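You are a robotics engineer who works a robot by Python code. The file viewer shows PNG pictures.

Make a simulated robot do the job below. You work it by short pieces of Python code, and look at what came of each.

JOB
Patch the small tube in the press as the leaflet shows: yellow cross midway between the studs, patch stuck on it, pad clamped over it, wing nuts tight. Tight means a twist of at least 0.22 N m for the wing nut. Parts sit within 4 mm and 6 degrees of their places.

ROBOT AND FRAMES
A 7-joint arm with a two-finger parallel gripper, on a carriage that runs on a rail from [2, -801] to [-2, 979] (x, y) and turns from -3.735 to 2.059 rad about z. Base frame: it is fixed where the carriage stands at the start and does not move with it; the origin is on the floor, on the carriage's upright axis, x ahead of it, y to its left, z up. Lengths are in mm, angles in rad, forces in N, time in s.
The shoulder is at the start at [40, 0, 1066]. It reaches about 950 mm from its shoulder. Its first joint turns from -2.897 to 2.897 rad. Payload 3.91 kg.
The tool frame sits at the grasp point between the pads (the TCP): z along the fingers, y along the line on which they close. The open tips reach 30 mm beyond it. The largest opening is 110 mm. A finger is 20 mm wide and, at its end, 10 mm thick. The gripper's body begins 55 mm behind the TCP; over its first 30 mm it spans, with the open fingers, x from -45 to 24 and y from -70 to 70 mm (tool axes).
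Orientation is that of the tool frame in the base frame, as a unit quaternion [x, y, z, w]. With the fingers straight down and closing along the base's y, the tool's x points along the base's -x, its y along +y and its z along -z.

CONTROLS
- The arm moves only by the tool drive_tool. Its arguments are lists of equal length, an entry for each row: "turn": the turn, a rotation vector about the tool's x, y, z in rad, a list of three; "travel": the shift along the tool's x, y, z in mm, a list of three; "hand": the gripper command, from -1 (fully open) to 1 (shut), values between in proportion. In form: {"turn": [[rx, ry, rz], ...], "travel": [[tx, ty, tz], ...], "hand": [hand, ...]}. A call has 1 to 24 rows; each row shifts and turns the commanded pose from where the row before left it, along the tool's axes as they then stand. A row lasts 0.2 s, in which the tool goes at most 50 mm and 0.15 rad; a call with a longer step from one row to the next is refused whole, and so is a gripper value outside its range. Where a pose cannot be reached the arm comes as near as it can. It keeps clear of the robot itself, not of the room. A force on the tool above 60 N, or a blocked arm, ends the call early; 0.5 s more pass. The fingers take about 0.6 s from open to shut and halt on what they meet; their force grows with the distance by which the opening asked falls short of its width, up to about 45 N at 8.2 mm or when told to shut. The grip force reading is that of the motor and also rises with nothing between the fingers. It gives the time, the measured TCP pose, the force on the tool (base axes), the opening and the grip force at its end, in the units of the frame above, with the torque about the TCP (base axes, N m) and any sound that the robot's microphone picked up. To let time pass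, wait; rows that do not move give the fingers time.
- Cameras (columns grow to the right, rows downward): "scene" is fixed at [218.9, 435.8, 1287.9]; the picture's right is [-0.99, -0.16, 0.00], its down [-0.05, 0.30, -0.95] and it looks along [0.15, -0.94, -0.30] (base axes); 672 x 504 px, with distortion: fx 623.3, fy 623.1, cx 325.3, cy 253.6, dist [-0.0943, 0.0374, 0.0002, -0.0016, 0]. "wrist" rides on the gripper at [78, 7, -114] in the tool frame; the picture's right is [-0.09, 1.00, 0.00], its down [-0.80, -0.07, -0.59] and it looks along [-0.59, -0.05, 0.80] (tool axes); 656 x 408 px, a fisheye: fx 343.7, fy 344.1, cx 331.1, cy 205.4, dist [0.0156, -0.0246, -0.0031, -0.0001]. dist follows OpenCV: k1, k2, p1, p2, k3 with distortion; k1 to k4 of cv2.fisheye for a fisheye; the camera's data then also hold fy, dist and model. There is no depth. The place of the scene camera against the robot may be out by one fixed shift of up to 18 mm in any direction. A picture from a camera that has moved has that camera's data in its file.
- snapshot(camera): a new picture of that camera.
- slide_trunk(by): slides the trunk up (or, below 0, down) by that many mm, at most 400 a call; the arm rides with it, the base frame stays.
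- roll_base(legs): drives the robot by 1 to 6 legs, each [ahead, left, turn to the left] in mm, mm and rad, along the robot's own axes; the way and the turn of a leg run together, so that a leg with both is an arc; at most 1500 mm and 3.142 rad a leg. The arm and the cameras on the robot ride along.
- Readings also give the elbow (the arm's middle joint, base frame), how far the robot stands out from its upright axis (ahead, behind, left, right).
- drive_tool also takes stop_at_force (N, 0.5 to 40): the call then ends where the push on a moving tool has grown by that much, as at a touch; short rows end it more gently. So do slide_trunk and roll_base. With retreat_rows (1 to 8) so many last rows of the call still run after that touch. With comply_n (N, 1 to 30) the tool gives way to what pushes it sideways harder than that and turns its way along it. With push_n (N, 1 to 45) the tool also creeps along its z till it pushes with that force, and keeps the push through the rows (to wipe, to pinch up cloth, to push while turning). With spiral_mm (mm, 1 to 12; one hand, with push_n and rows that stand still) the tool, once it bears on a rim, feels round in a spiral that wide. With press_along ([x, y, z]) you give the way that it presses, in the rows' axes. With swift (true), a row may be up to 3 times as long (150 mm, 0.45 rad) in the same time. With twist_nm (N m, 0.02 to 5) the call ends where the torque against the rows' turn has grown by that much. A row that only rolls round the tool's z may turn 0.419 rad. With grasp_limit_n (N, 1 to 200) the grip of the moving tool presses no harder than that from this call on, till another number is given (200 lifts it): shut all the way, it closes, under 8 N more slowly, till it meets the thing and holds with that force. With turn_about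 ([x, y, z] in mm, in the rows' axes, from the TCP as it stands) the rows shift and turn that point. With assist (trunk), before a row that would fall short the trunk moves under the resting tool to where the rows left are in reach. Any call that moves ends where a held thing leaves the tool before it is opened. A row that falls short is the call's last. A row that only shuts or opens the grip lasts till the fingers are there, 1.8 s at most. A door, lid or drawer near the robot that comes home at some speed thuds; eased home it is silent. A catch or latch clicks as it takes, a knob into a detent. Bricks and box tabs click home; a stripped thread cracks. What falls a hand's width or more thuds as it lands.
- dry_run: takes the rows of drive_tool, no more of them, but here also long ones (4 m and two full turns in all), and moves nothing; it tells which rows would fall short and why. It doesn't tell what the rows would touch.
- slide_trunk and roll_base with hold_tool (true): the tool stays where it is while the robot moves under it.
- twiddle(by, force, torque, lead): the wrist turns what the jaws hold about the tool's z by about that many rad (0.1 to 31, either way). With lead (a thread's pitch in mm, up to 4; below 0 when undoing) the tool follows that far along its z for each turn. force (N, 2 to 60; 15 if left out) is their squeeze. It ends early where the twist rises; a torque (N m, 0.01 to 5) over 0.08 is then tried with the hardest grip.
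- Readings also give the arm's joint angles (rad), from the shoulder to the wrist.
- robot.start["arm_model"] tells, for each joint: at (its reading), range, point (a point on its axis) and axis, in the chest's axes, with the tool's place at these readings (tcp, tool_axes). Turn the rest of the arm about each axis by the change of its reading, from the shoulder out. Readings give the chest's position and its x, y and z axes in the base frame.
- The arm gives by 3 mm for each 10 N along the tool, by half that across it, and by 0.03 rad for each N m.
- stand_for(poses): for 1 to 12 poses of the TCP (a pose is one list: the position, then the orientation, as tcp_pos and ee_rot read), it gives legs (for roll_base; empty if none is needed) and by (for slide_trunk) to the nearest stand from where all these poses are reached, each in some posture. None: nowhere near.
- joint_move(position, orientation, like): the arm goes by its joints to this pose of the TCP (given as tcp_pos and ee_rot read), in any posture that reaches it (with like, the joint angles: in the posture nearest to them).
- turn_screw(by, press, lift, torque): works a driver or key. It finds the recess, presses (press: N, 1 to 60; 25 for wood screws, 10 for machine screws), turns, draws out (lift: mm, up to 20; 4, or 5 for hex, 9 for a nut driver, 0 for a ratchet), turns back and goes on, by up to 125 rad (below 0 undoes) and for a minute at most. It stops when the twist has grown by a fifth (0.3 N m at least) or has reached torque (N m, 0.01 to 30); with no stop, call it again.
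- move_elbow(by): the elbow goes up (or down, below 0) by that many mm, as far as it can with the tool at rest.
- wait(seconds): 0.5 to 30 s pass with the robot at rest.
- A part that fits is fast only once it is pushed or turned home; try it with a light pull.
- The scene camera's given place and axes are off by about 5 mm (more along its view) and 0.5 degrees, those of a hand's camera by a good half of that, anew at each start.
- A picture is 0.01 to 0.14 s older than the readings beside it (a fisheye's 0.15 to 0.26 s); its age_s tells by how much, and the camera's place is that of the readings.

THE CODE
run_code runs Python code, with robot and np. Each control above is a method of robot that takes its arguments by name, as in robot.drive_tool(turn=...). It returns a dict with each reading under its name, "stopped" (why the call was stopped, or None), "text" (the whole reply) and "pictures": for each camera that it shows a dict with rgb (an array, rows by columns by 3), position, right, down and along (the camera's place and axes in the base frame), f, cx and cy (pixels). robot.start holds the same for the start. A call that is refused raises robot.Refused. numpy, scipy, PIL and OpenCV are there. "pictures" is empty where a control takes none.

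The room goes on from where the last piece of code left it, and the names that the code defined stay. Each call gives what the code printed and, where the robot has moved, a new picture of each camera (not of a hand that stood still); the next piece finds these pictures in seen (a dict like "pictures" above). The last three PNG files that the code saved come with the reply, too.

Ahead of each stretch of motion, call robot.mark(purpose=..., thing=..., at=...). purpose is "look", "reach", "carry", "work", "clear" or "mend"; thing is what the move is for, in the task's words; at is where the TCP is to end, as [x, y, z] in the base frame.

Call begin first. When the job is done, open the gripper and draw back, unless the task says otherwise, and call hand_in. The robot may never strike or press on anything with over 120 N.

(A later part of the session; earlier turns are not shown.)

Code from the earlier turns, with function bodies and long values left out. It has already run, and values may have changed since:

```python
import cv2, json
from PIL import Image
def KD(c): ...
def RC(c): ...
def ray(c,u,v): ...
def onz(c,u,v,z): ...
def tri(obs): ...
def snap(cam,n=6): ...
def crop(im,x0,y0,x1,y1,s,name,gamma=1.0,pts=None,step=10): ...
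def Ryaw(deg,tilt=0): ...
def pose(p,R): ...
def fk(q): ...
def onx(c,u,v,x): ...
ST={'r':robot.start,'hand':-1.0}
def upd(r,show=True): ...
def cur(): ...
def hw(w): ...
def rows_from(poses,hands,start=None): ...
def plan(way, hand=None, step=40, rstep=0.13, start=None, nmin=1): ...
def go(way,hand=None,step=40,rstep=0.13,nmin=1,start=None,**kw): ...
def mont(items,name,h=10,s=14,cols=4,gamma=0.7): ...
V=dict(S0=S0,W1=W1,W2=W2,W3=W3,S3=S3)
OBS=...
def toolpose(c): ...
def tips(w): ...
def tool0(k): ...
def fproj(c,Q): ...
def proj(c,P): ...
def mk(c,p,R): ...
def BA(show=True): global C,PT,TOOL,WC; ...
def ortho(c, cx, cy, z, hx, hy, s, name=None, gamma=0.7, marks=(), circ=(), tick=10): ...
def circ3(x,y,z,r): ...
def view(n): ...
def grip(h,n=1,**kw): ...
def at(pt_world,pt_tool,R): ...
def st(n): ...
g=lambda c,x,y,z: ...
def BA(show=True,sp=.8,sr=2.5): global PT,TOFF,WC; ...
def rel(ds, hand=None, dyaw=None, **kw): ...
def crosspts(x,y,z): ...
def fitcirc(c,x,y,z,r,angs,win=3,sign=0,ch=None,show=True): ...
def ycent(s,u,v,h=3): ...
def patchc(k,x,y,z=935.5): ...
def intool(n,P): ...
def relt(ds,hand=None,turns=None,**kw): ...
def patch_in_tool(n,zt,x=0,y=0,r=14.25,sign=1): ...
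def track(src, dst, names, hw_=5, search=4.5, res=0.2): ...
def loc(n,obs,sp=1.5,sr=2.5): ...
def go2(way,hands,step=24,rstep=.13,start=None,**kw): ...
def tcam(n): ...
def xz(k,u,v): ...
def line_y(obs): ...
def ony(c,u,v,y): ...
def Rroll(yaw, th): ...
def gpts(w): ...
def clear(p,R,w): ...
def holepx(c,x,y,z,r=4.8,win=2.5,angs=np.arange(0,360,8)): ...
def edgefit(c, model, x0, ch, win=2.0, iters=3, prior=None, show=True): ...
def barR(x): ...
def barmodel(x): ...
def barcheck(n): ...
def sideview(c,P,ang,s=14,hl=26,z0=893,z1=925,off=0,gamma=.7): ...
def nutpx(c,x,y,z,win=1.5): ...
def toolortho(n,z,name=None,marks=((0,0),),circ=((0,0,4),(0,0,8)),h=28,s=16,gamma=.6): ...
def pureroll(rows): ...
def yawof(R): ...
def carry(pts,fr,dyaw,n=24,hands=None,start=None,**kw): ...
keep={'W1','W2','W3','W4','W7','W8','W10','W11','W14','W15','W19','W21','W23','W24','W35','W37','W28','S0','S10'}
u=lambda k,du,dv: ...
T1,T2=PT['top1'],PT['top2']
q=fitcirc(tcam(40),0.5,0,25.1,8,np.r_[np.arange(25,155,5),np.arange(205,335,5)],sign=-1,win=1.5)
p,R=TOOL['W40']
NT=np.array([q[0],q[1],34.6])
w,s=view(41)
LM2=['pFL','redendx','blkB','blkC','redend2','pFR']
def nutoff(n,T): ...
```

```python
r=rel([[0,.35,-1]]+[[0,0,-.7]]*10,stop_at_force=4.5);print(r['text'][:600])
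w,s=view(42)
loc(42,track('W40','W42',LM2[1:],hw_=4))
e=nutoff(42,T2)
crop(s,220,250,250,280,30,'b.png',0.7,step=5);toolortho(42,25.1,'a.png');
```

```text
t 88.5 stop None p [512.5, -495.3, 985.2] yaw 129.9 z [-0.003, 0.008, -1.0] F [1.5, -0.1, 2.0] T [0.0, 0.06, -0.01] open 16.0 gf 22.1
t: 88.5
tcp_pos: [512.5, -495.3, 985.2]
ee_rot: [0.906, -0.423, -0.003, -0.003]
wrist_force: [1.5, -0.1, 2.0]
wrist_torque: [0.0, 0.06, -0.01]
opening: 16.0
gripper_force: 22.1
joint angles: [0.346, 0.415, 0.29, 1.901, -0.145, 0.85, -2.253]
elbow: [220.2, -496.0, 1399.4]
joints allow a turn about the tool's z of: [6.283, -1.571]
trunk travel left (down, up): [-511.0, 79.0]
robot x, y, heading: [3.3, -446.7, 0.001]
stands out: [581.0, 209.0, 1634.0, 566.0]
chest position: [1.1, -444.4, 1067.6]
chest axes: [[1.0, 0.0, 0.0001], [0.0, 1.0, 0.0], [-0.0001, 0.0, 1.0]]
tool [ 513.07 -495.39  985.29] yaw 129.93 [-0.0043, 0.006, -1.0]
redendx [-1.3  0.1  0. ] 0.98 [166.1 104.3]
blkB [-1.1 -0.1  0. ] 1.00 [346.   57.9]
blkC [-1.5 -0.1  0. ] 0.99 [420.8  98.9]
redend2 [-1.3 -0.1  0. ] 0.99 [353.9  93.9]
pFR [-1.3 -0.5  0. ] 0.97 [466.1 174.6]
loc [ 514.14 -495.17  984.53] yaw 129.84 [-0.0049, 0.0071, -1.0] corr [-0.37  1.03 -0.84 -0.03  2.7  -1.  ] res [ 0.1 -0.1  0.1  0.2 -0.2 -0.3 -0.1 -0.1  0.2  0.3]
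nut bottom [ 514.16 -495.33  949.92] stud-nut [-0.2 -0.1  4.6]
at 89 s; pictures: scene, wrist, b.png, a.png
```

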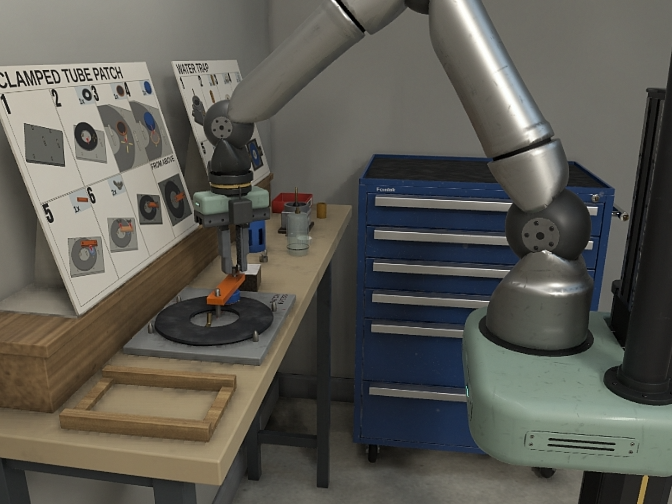

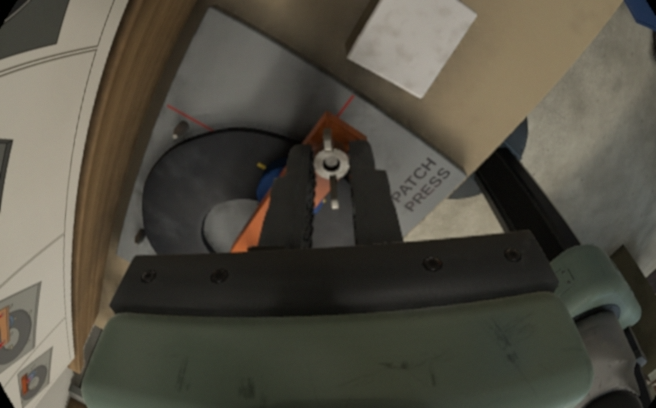

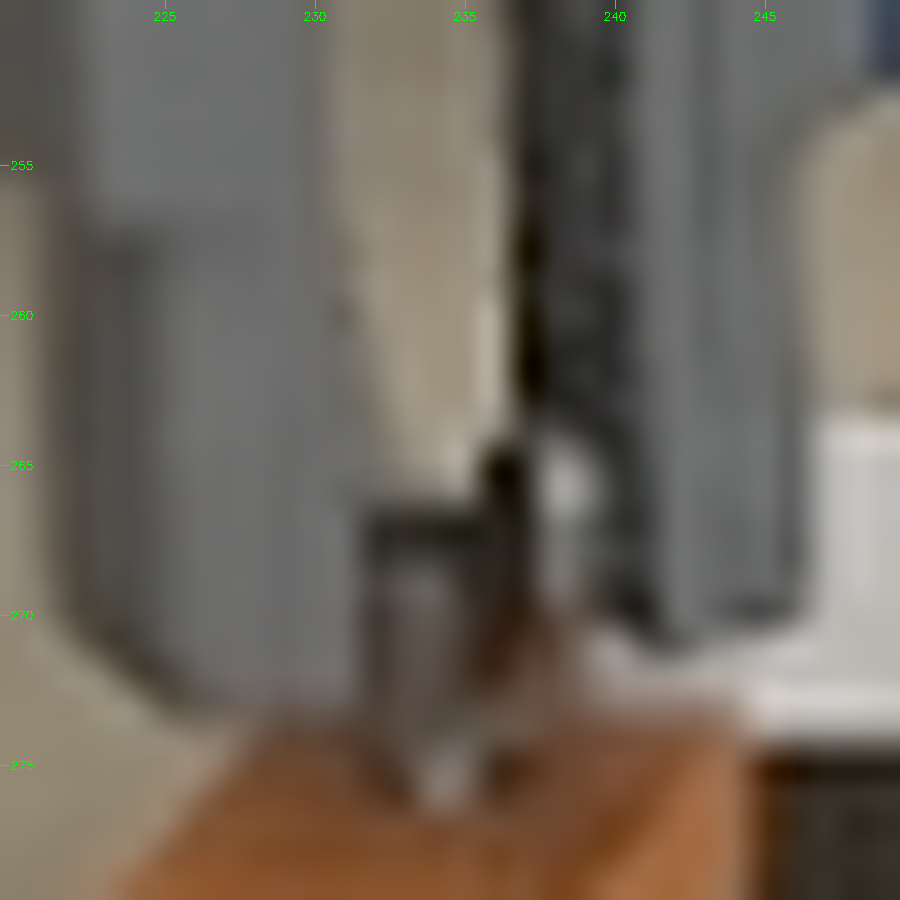

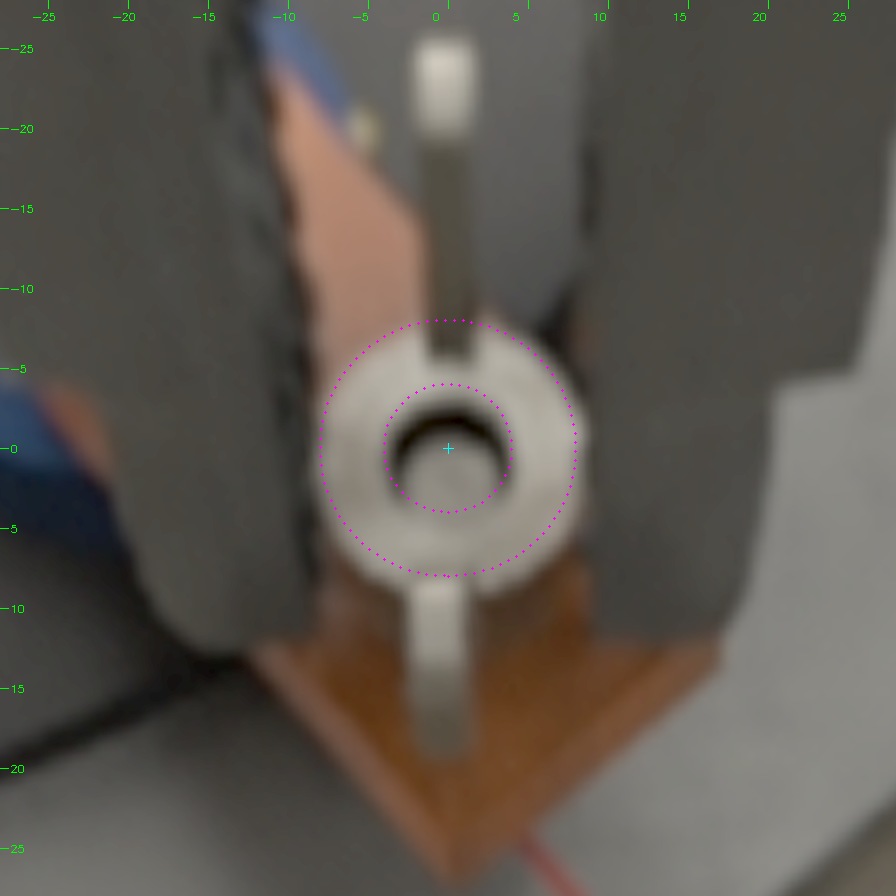

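```python
def roll(a,n=None,hand=None,dz=0,**kw):
    n=n or int(np.ceil(abs(a)/.40));h=ST['hand'] if hand is None else hand
    r=robot.drive_tool(turn=[[0,0,a/n]]*n,travel=[[0,0,dz/n]]*n,hand=[h]*n,**kw);ST['hand']=h;upd(r);print('   q',r['joint angles'],r.get("joints allow a turn about the tool's z of"),[l for l in r['text'].split('\n') if 'sound' in l or 'heard' in l]);return r
robot.mark(purpose='work',thing='wing nut',at=[513,-495.4,979])
r=roll(np.pi,push_n=3,twist_nm=0.15);print(r['text'])
w,s=view(43)
crop(s,220,250,250,280,30,'b.png',0.7,step=5);toolortho(43,25.1,'a.png');
```

```text
t 90.8 stop None p [514.4, -496.6, 984.6] yaw -50.3 z [0.005, 0.006, -1.0] F [3.5, -2.4, 2.0] T [-0.1, 0.01, 0.02] open 16.0 gf 22.1
   q [-0.18, 0.421, -0.356, 1.906, 0.197, 0.843, 0.6] [3.142, -4.712] []
t: 90.8
tcp_pos: [514.4, -496.6, 984.6]
ee_rot: [0.425, 0.905, 0.004, 0.001]
wrist_force: [3.5, -2.4, 2.0]
wrist_torque: [-0.1, 0.01, 0.02]
opening: 16.0
gripper_force: 22.1
joint angles: [-0.18, 0.421, -0.356, 1.906, 0.197, 0.843, 0.6]
elbow: [228.5, -423.9, 1395.6]
joints allow a turn about the tool's z of: [3.142, -4.712]
trunk travel left (down, up): [-511.0, 79.0]
robot x, y, heading: [3.3, -446.7, 0.001]
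stands out: [572.0, 209.0, 1634.0, 566.0]
chest position: [1.3, -444.6, 1067.6]
chest axes: [[1.0, 0.0, -0.0001], [0.0, 1.0, 0.0001], [0.0001, -0.0001, 1.0]]
tool [ 515.79 -496.68  984.62] yaw -50.34 [0.0081, 0.0037, -1.0]
at 91 s; pictures: scene, wrist, b.png, a.png
```

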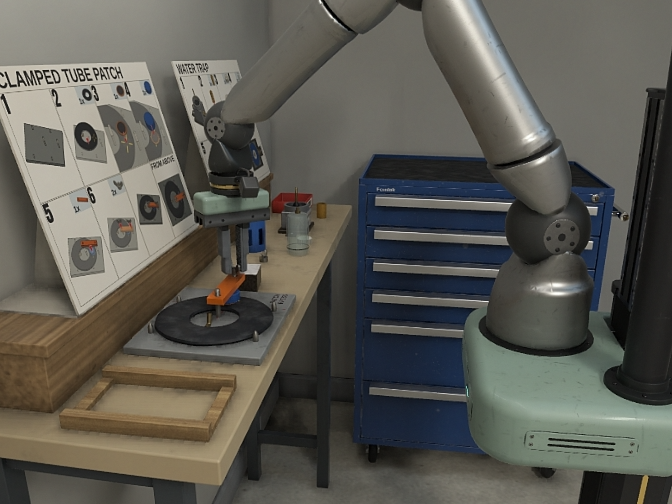

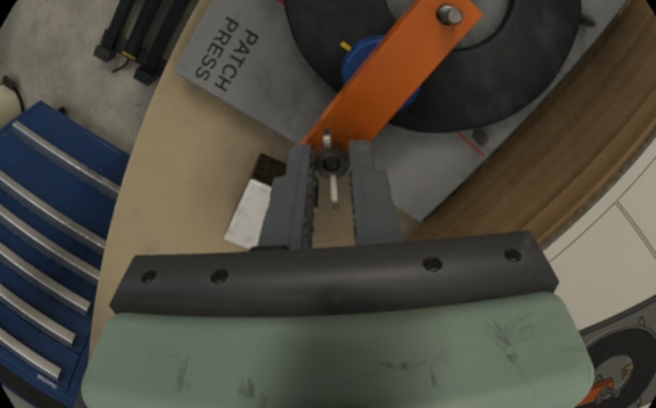

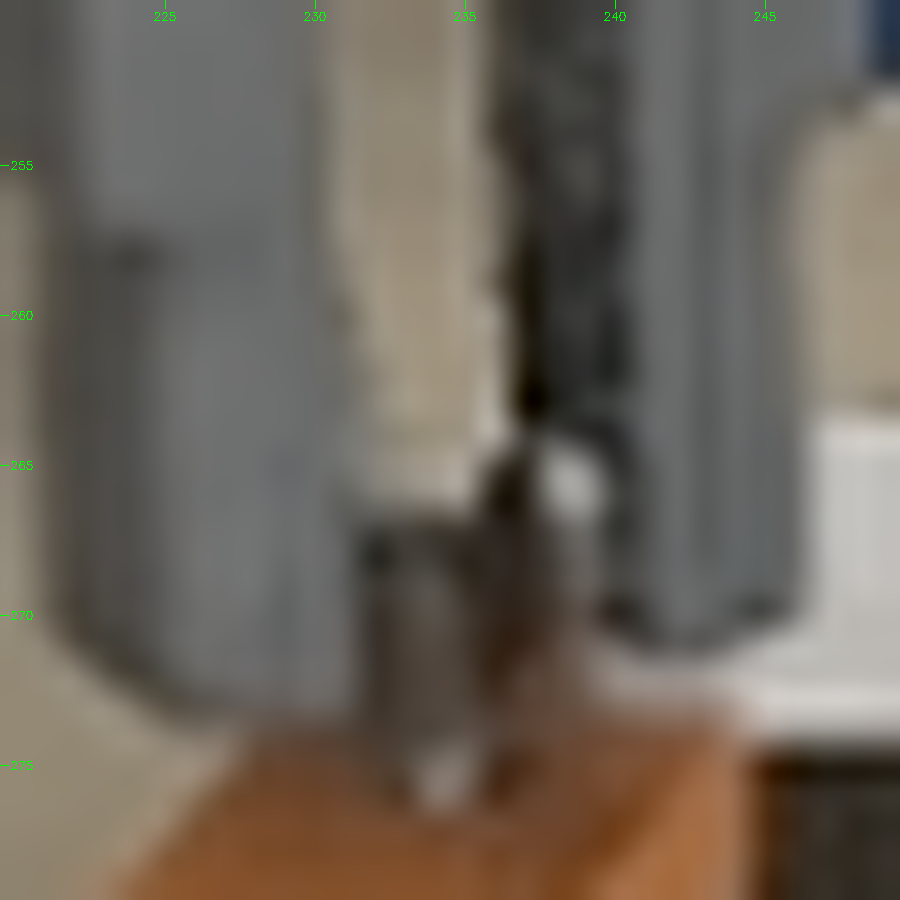

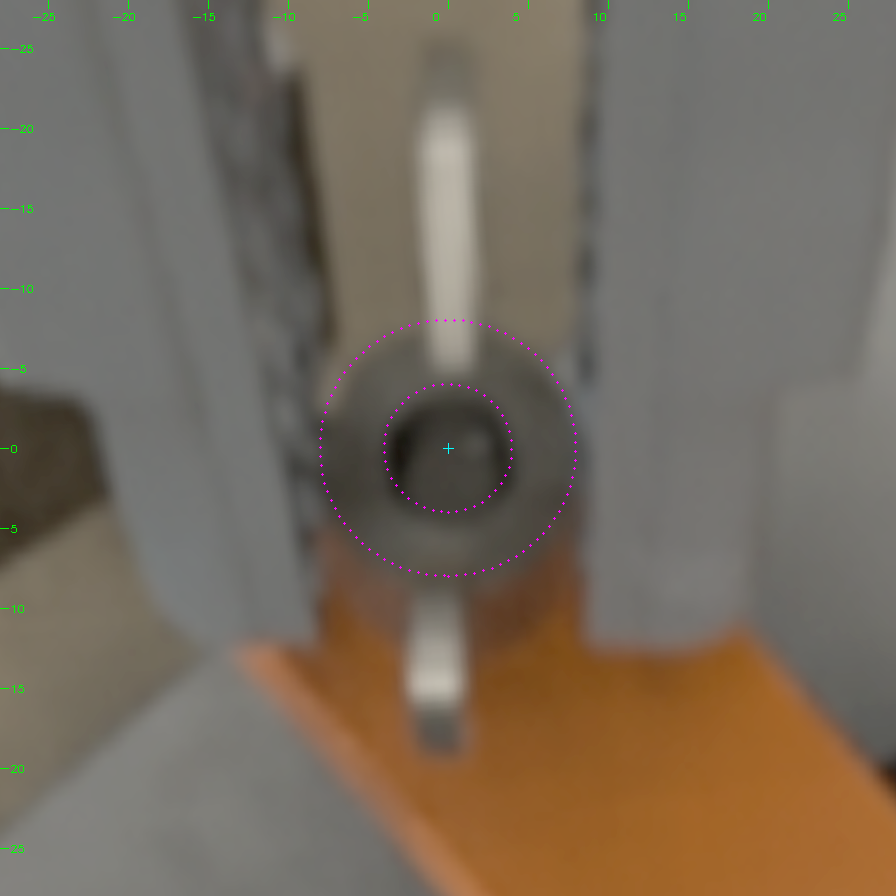

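```python
r=roll(np.radians(130),push_n=3,twist_nm=0.15)
w,s=view(44)
crop(s,220,250,250,280,30,'b.png',0.7,step=5);toolortho(44,25.1,'a.png');
r=relt([[0,0,-2],[0,0,0],[0,0,0]]);print(r.get('mean force'))
```

```text
t 92.5 stop None p [513.5, -495.2, 983.9] yaw 179.9 z [-0.004, 0.004, -1.0] F [0.5, 0.7, 1.8] T [-0.07, -0.02, 0.02] open 16.0 gf 22.0
   q [-0.559, 0.548, -0.857, 1.901, 0.518, 0.934, 2.595] [0.873, -6.283] []
tool [ 513.97 -496.07  983.89] yaw 179.80 [-0.0042, 0.0062, -1.0]
t 93.2 stop None p [513.5, -495.2, 983.9] yaw 179.9 z [-0.004, 0.004, -1.0] F [0.1, 0.5, -2.9] T [-0.01, -0.05, 0.0] open 16.0 gf 22.0
[0.1, 0.13, -2.06]
at 93 s; pictures: scene, wrist, b.png, a.png
```

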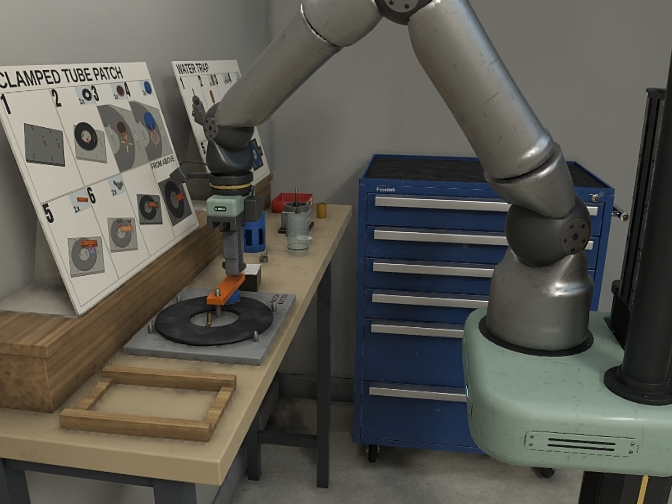

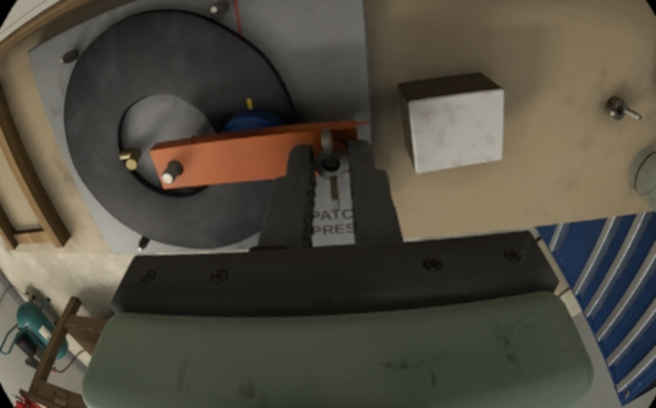

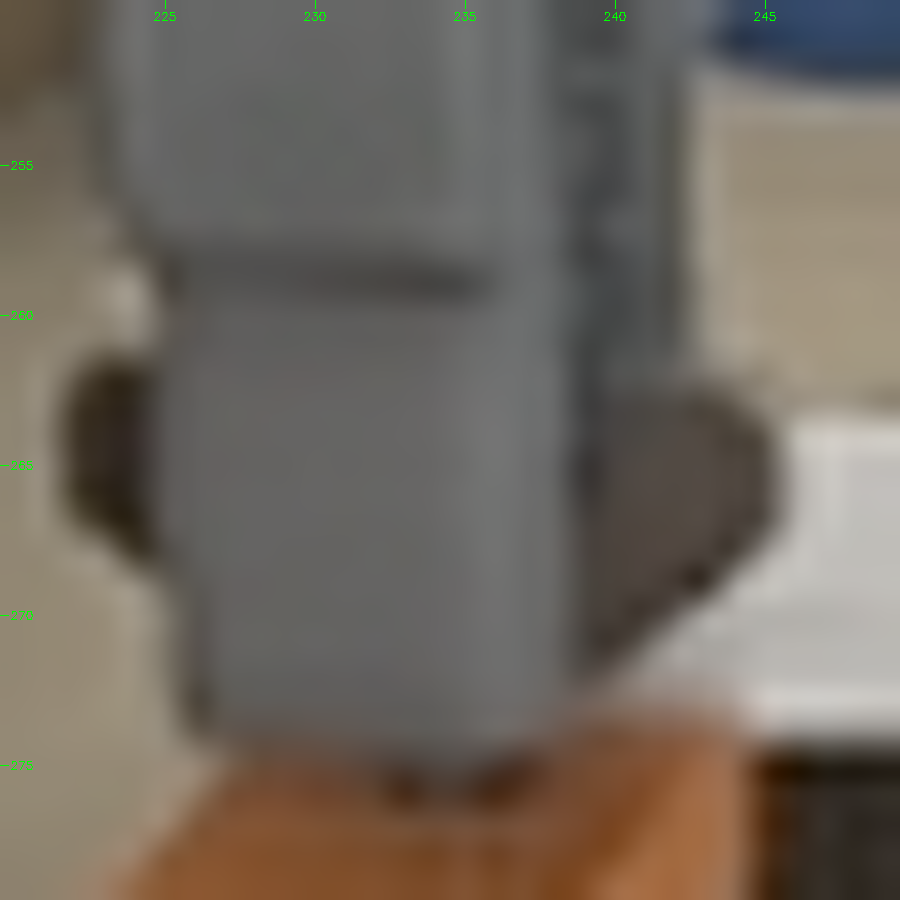

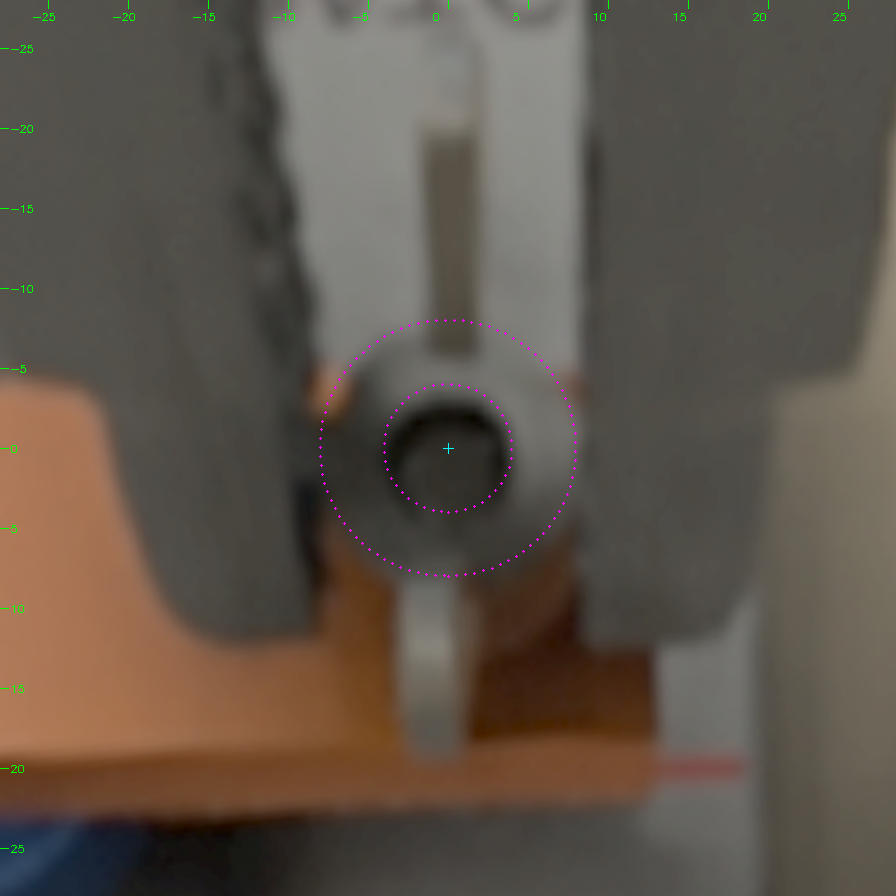

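```python
def regrip(back=2*np.pi,dz=0.0,dxy=None):
    n=int(np.ceil(abs(back)/.41))
    T=[[0,0,0]]+[[0,0,-back/n]]*n;Vv=[[0,0,0]]*(n+1);H=[hw(48)]*(n+1)
    if abs(dz)>0 or dxy is not None: T=T+[[0,0,0]];Vv=Vv+[[*(dxy if dxy is not None else (0,0)),dz]];H=H+[hw(48)]
    r=robot.drive_tool(turn=T+[[0,0,0]],travel=[list(map(float,v)) for v in Vv]+[[0,0,0]],hand=H+[1.0]);ST['hand']=1.0;return upd(r)
regrip(dz=.7)
w,s=view(45);a=toolortho(45,25.1,s=10)
r=roll(2*np.pi,push_n=2.5,twist_nm=0.12)
w,s=view(46);b=toolortho(46,25.1,s=10)
Image.fromarray(np.hstack([a,b])).save('a.png')
crop(s,200,250,255,310,16,'b.png',0.7,step=5)
```

```text
t 98.8 stop None p [513.6, -495.0, 983.9] yaw -180.0 z [-0.004, -0.002, -1.0] F [0.8, -1.5, -0.9] T [0.02, -0.02, 0.02] open 16.2 gf 14.8
tool [ 514.06 -495.23  983.93] yaw -179.99 [-0.0034, -0.0014, -1.0]
t 102.8 stop None p [513.5, -496.0, 982.3] yaw 179.8 z [0.004, -0.0, -1.0] F [-0.1, 0.2, 1.1] T [-0.08, 0.0, 0.01] open 15.8 gf 21.2
   q [-0.503, 0.517, -0.773, 1.908, 0.456, 0.899, 2.649] [0.873, -6.283] []
tool [ 513.32 -496.15  982.94] yaw 179.66 [0.0026, -0.0023, -1.0]
at 103 s; pictures: scene, wrist, a.png, b.png
```

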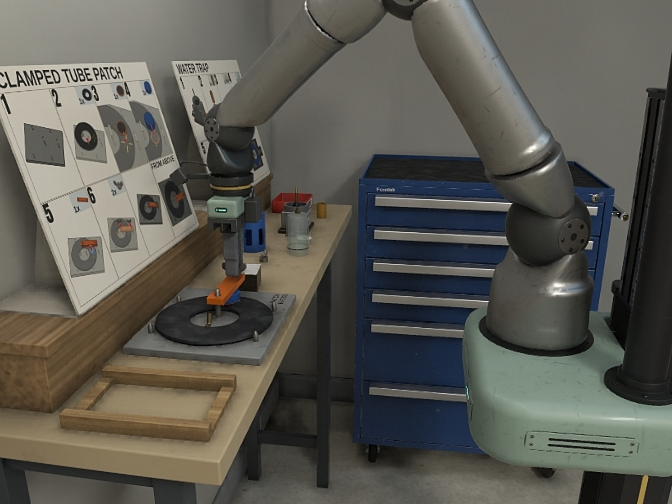

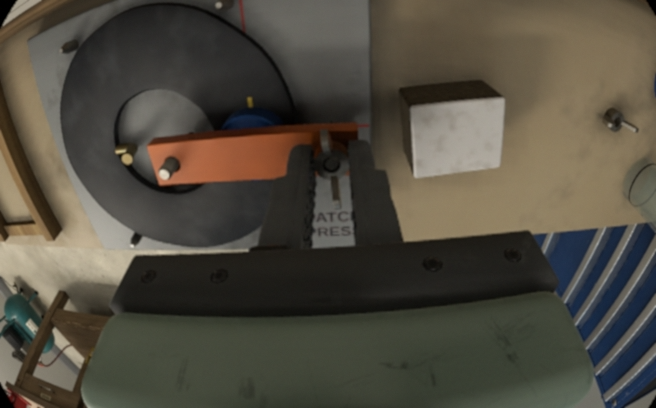

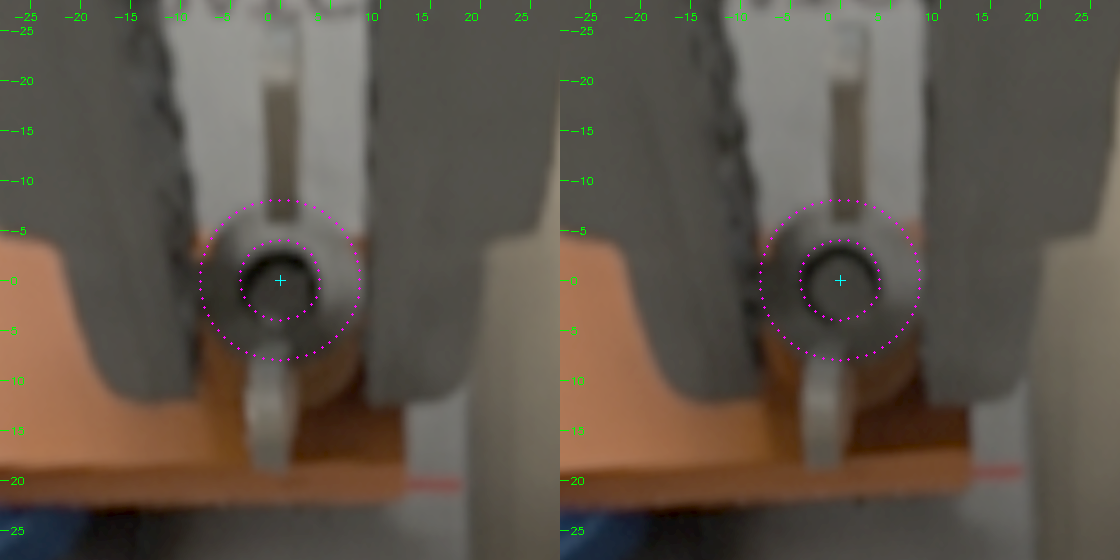

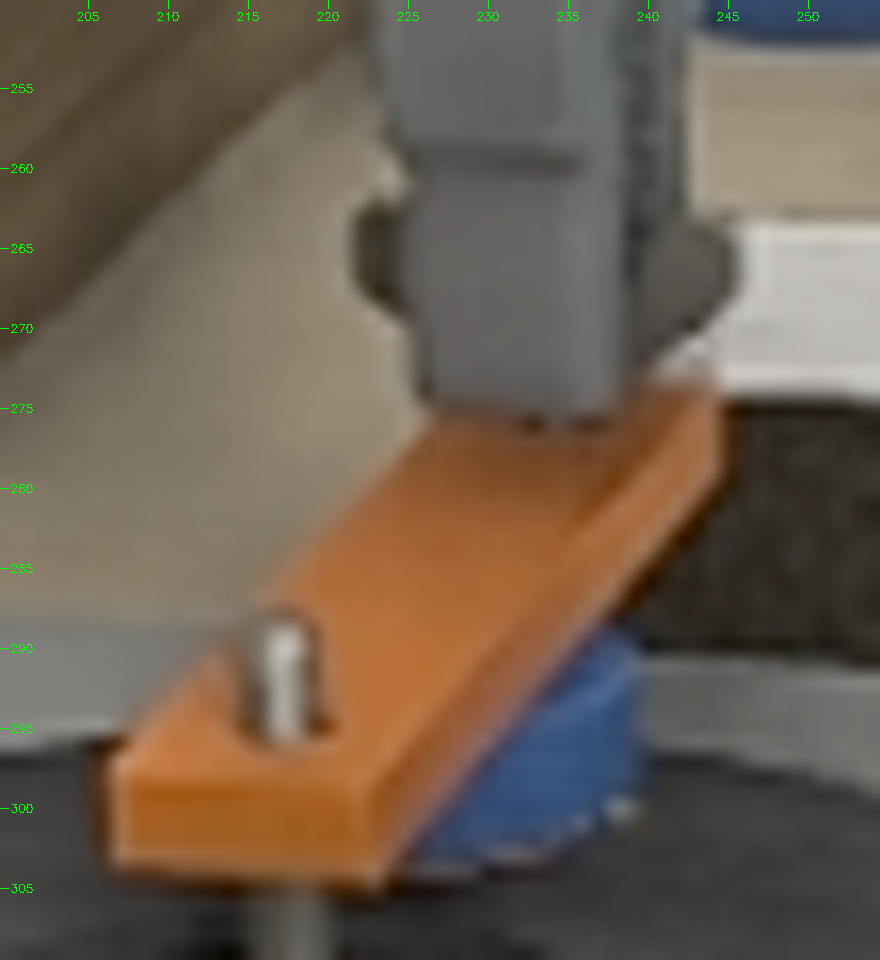

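```python
for i in range(2):
    regrip(dz=0)
    r=roll(2*np.pi,push_n=2.5,twist_nm=0.12)
    if r['stopped']: break
w,s=view(47);toolortho(47,25.1,'a.png',s=12)
print('bar top',ony(C['S37'],217.5,295.3,T1[1]),ony(C['S37'],234.5,275.8,T2[1]))
def shift(a,b,x0,y0,x1,y1):
    f=lambda c:(c['rgb'][y0:y1,x0:x1].astype(np.float32)@np.float32([1,-.5,-.5]))
    M=np.eye(2,3,dtype=np.float32);cc,M=cv2.findTransformECC(f(a),f(b),M,cv2.MOTION_TRANSLATION,(3,100,1e-6),None,3);return M[:,2].round(2),round(cc,3)
print('near end shift',shift(V['S37'],V['S47'],202,294,228,310))
crop(s,200,250,255,310,16,'b.png',0.7,step=5)
```

```text
t 108.7 stop None p [514.7, -496.1, 982.2] yaw -179.9 z [-0.004, -0.0, -1.0] F [-0.1, 0.0, 0.6] T [0.0, -0.01, -0.02] open 15.8 gf 22.4
t 112.8 stop None p [513.4, -495.7, 979.3] yaw -180.0 z [0.002, 0.004, -1.0] F [0.0, -0.3, 3.0] T [-0.04, 0.05, 0.01] open 15.7 gf 21.7
   q [-0.482, 0.513, -0.747, 1.908, 0.449, 0.894, 2.653] [0.873, -6.283] []
t 118.7 stop None p [513.9, -494.6, 979.6] yaw -180.0 z [0.002, 0.006, -1.0] F [-0.4, -1.2, 0.8] T [-0.05, -0.02, 0.0] open 15.7 gf 22.0
t 122.6 stop None p [513.8, -494.7, 977.6] yaw -180.0 z [0.006, 0.0, -1.0] F [1.8, -2.2, 2.1] T [0.01, 0.05, 0.03] open 14.9 gf 24.4
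   q [-0.478, 0.511, -0.738, 1.913, 0.442, 0.88, 2.658] [0.873, -6.283] []
tool [ 512.82 -496.04  977.39] yaw 179.98 [0.004, -0.001, -1.0]
bar top [ 513.06 -407.86  944.03] [ 513.43 -495.43  943.59]
near end shift (array([-0.  ,  0.11], dtype=float32), 0.999)
at 123 s; pictures: scene, wrist, a.png, b.png
```

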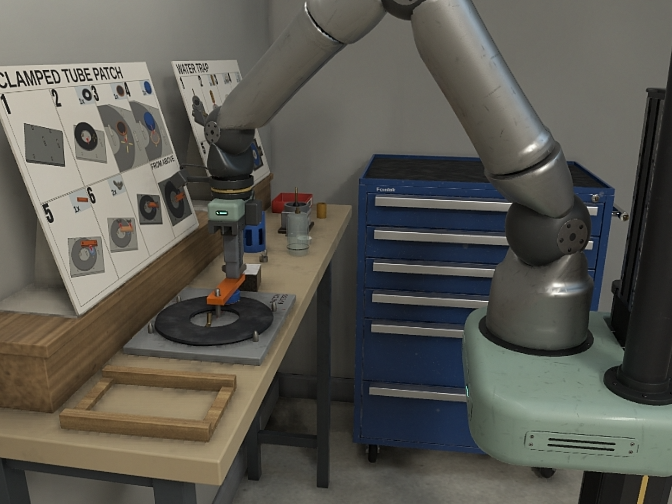

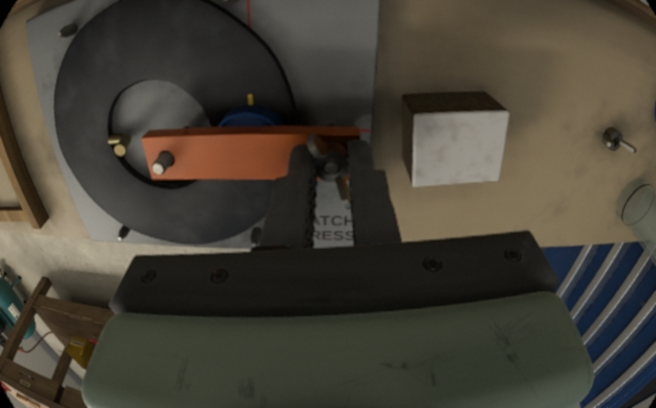

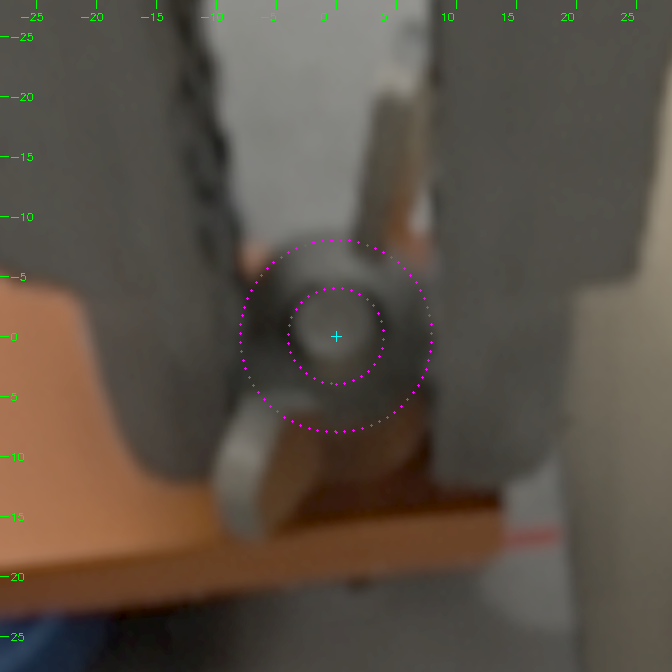

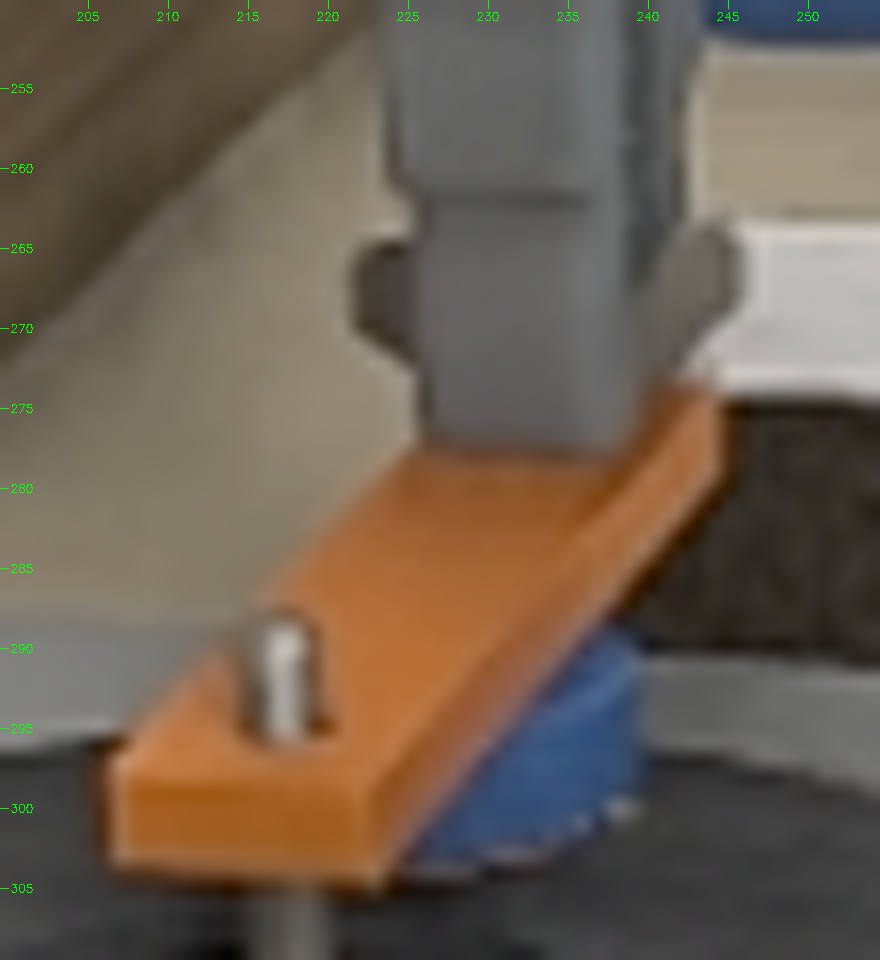

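```python
def regrip(back=2*np.pi,dz=0.0):
    n=int(np.ceil(abs(back)/.41))
    T=[[0,0,0]]+([[0,0,-.1]] if dz else []);Vv=[[0,0,0]]+([[0,0,float(dz)]] if dz else []);b=back-(.1 if dz else 0)
    T+=[[0,0,-b/n]]*n;Vv+=[[0,0,0]]*n
    r=robot.drive_tool(turn=T+[[0,0,0]],travel=Vv+[[0,0,0]],hand=[hw(48)]*len(T)+[1.0]);ST['hand']=1.0;return upd(r)
regrip(dz=-2.2)
r=roll(1.5*np.pi,push_n=1.5,twist_nm=0.08)
w,s=view(48);toolortho(48,25.1,'a.png',s=14)
print('near end shift',shift(V['S37'],V['S48'],202,294,228,310))
crop(s,200,250,255,310,16,'b.png',0.7,step=5)
```

```text
t 129.1 stop None p [513.7, -494.8, 977.6] yaw 179.8 z [-0.002, 0.0, -1.0] F [-0.1, 0.2, 0.0] T [0.03, -0.06, 0.0] open 14.9 gf 22.3
t 132.8 stop None p [514.1, -495.6, 976.9] yaw -90.2 z [0.006, 0.003, -1.0] F [2.2, -2.5, 0.0] T [-0.04, -0.13, 0.02] open 14.9 gf 21.6
   q [-0.197, 0.435, -0.375, 1.913, 0.213, 0.831, 1.283] [2.443, -5.411] []
tool [ 514.44 -495.97  977.4 ] yaw -90.29 [0.0024, 0.0011, -1.0]
near end shift (array([ 0.49, -0.92], dtype=float32), 0.989)
at 133 s; pictures: scene, wrist, a.png, b.png
```

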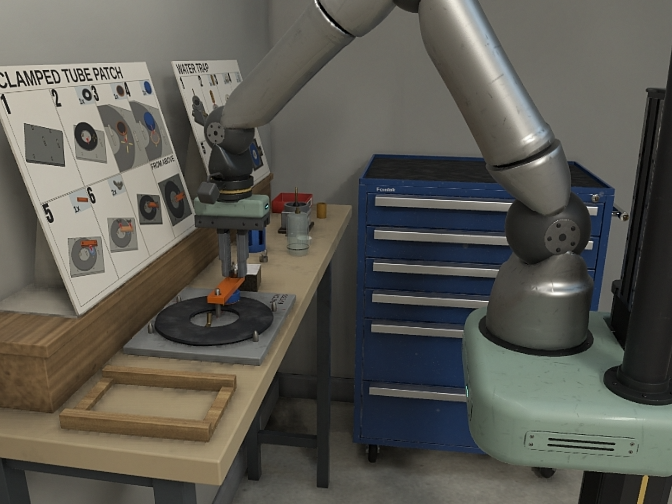

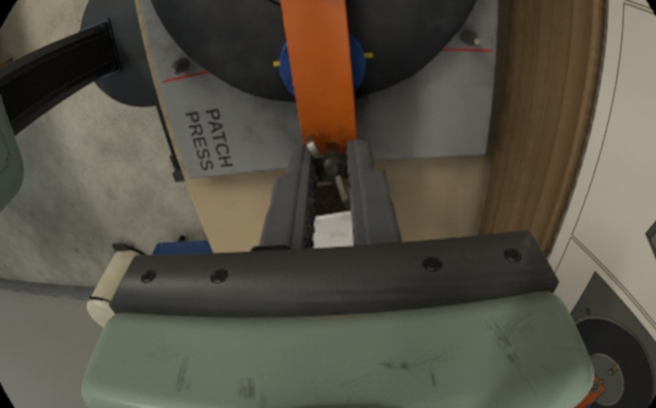

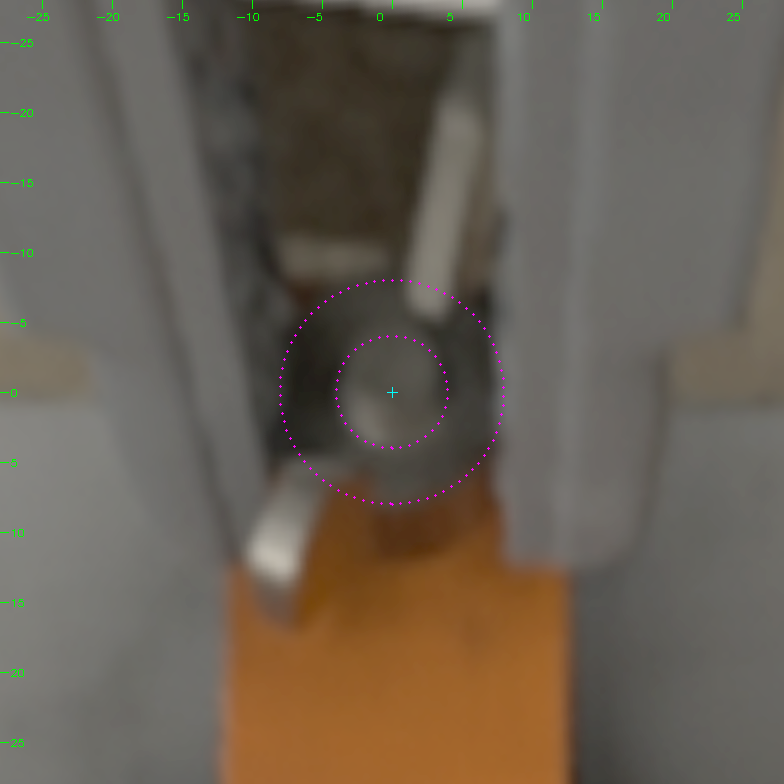

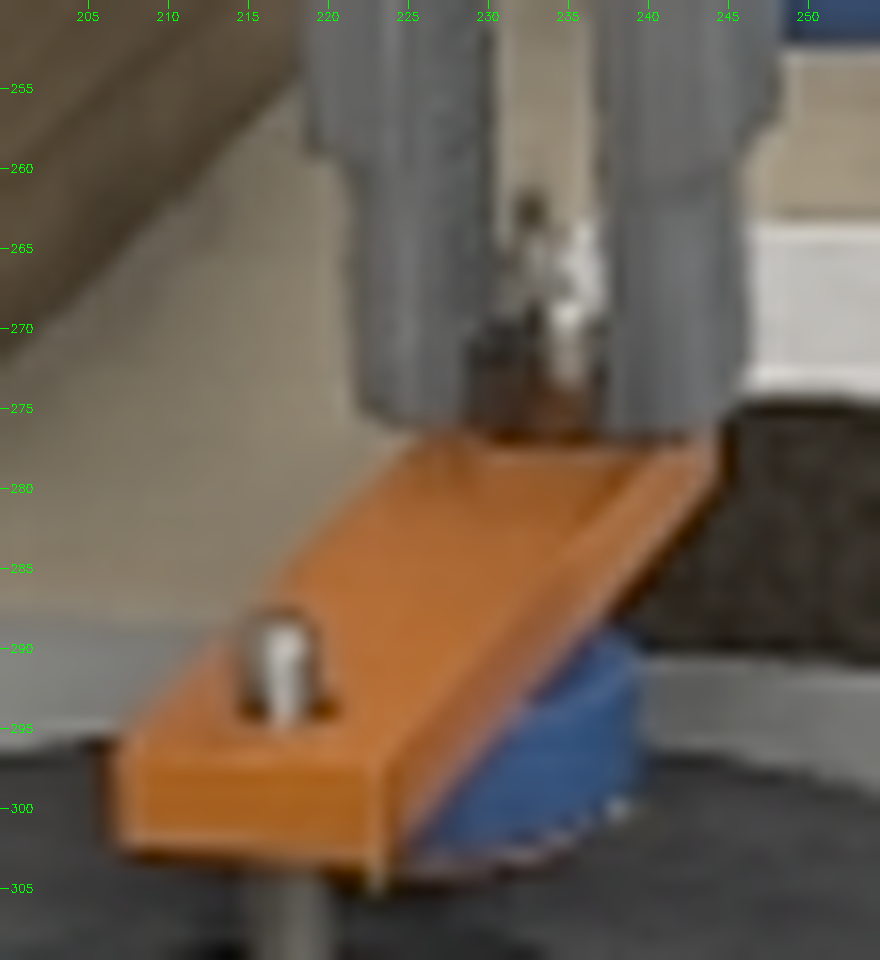

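```python
r=roll(-np.radians(115))
w,s=view(49)
print('near end shift',shift(V['S37'],V['S49'],202,294,228,310))
crop(s,200,250,255,310,16,'b.png',0.7,step=5)
```

```text
t 134.6 stop None p [515.5, -495.6, 976.0] yaw 24.5 z [0.007, 0.004, -1.0] F [4.5, 1.5, 1.6] T [0.07, -0.13, -0.07] open 14.9 gf 22.5
   q [0.161, 0.41, 0.063, 1.913, -0.028, 0.813, -0.511] [4.363, -3.316] []
tool [ 515.02 -495.93  976.59] yaw 24.48 [0.0066, 0.0065, -1.0]
near end shift (array([-0.17, -0.61], dtype=float32), 0.997)
at 135 s; pictures: scene, wrist, b.png
```

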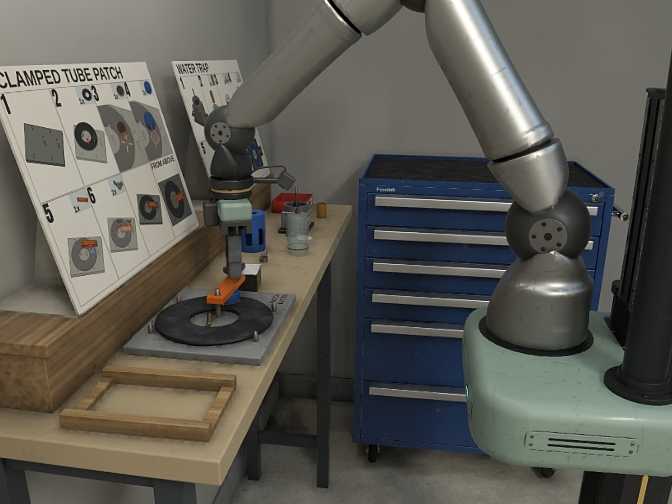

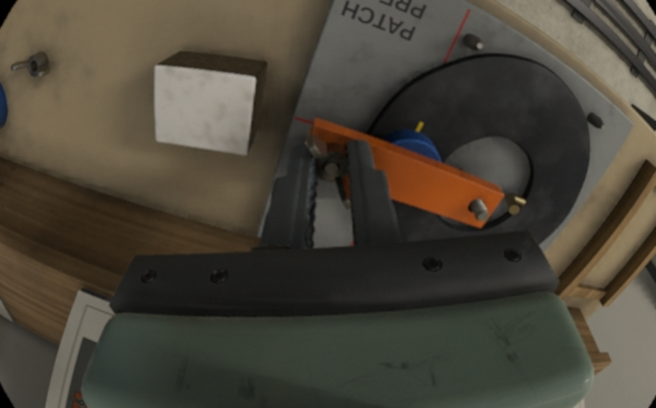

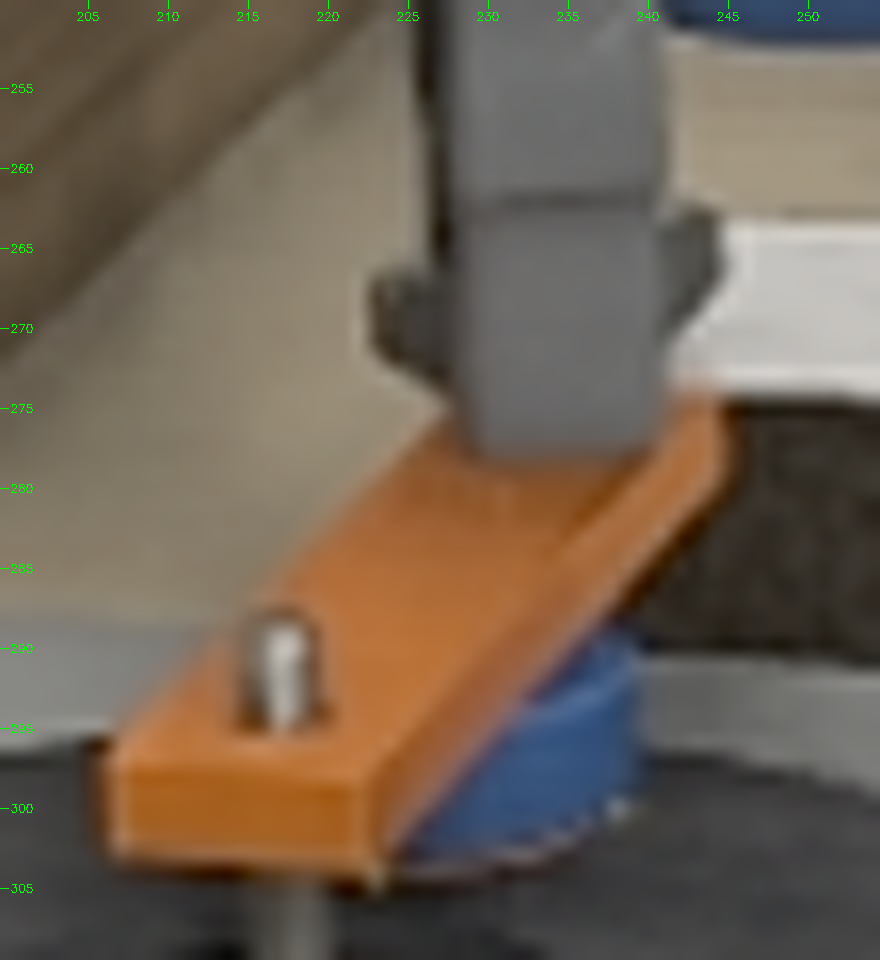

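```python
p,R=cur();B=PT['nutB']
robot.mark(purpose='clear',thing='wing nut',at=(p+[0,0,28]).tolist())
grip(hw(28))
robot.mark(purpose='reach',thing='second wing nut',at=[521,-712,932])
go([(p+[0,0,27],Ryaw(24.5)),([517,-560,1008],Ryaw(45)),([520,-680,992],Ryaw(82)),([520.7,-712,966],Ryaw(89)),([520.7,-712,948],Ryaw(89))],step=22,rstep=.14)
w,s=view(50)
print('near end shift',shift(V['S37'],V['S50'],202,294,228,310))
ortho(w,522,-705,906.5,40,50,10,'a.png',marks=[B]);
crop(s,200,250,275,310,14,'b.png',0.7,step=5)
```

```text
t 136.7 stop None p [513.8, -495.6, 975.9] yaw 24.8 z [-0.003, 0.003, -1.0] F [-0.4, 0.5, 0.8] T [-0.02, -0.02, 0.01] open 27.8 gf 0.1
t 139.7 stop None p [520.4, -710.2, 946.9] yaw 89.1 z [0.003, 0.003, -1.0] F [-0.1, 0.2, -0.4] T [0.0, 0.01, 0.0] open 27.8 gf 0.0
tool [ 520.57 -710.77  946.79] yaw 89.10 [0.001, 0.0034, -1.0]
near end shift (array([-0.16, -0.63], dtype=float32), 0.998)
at 140 s; pictures: scene, wrist, a.png, b.png
```

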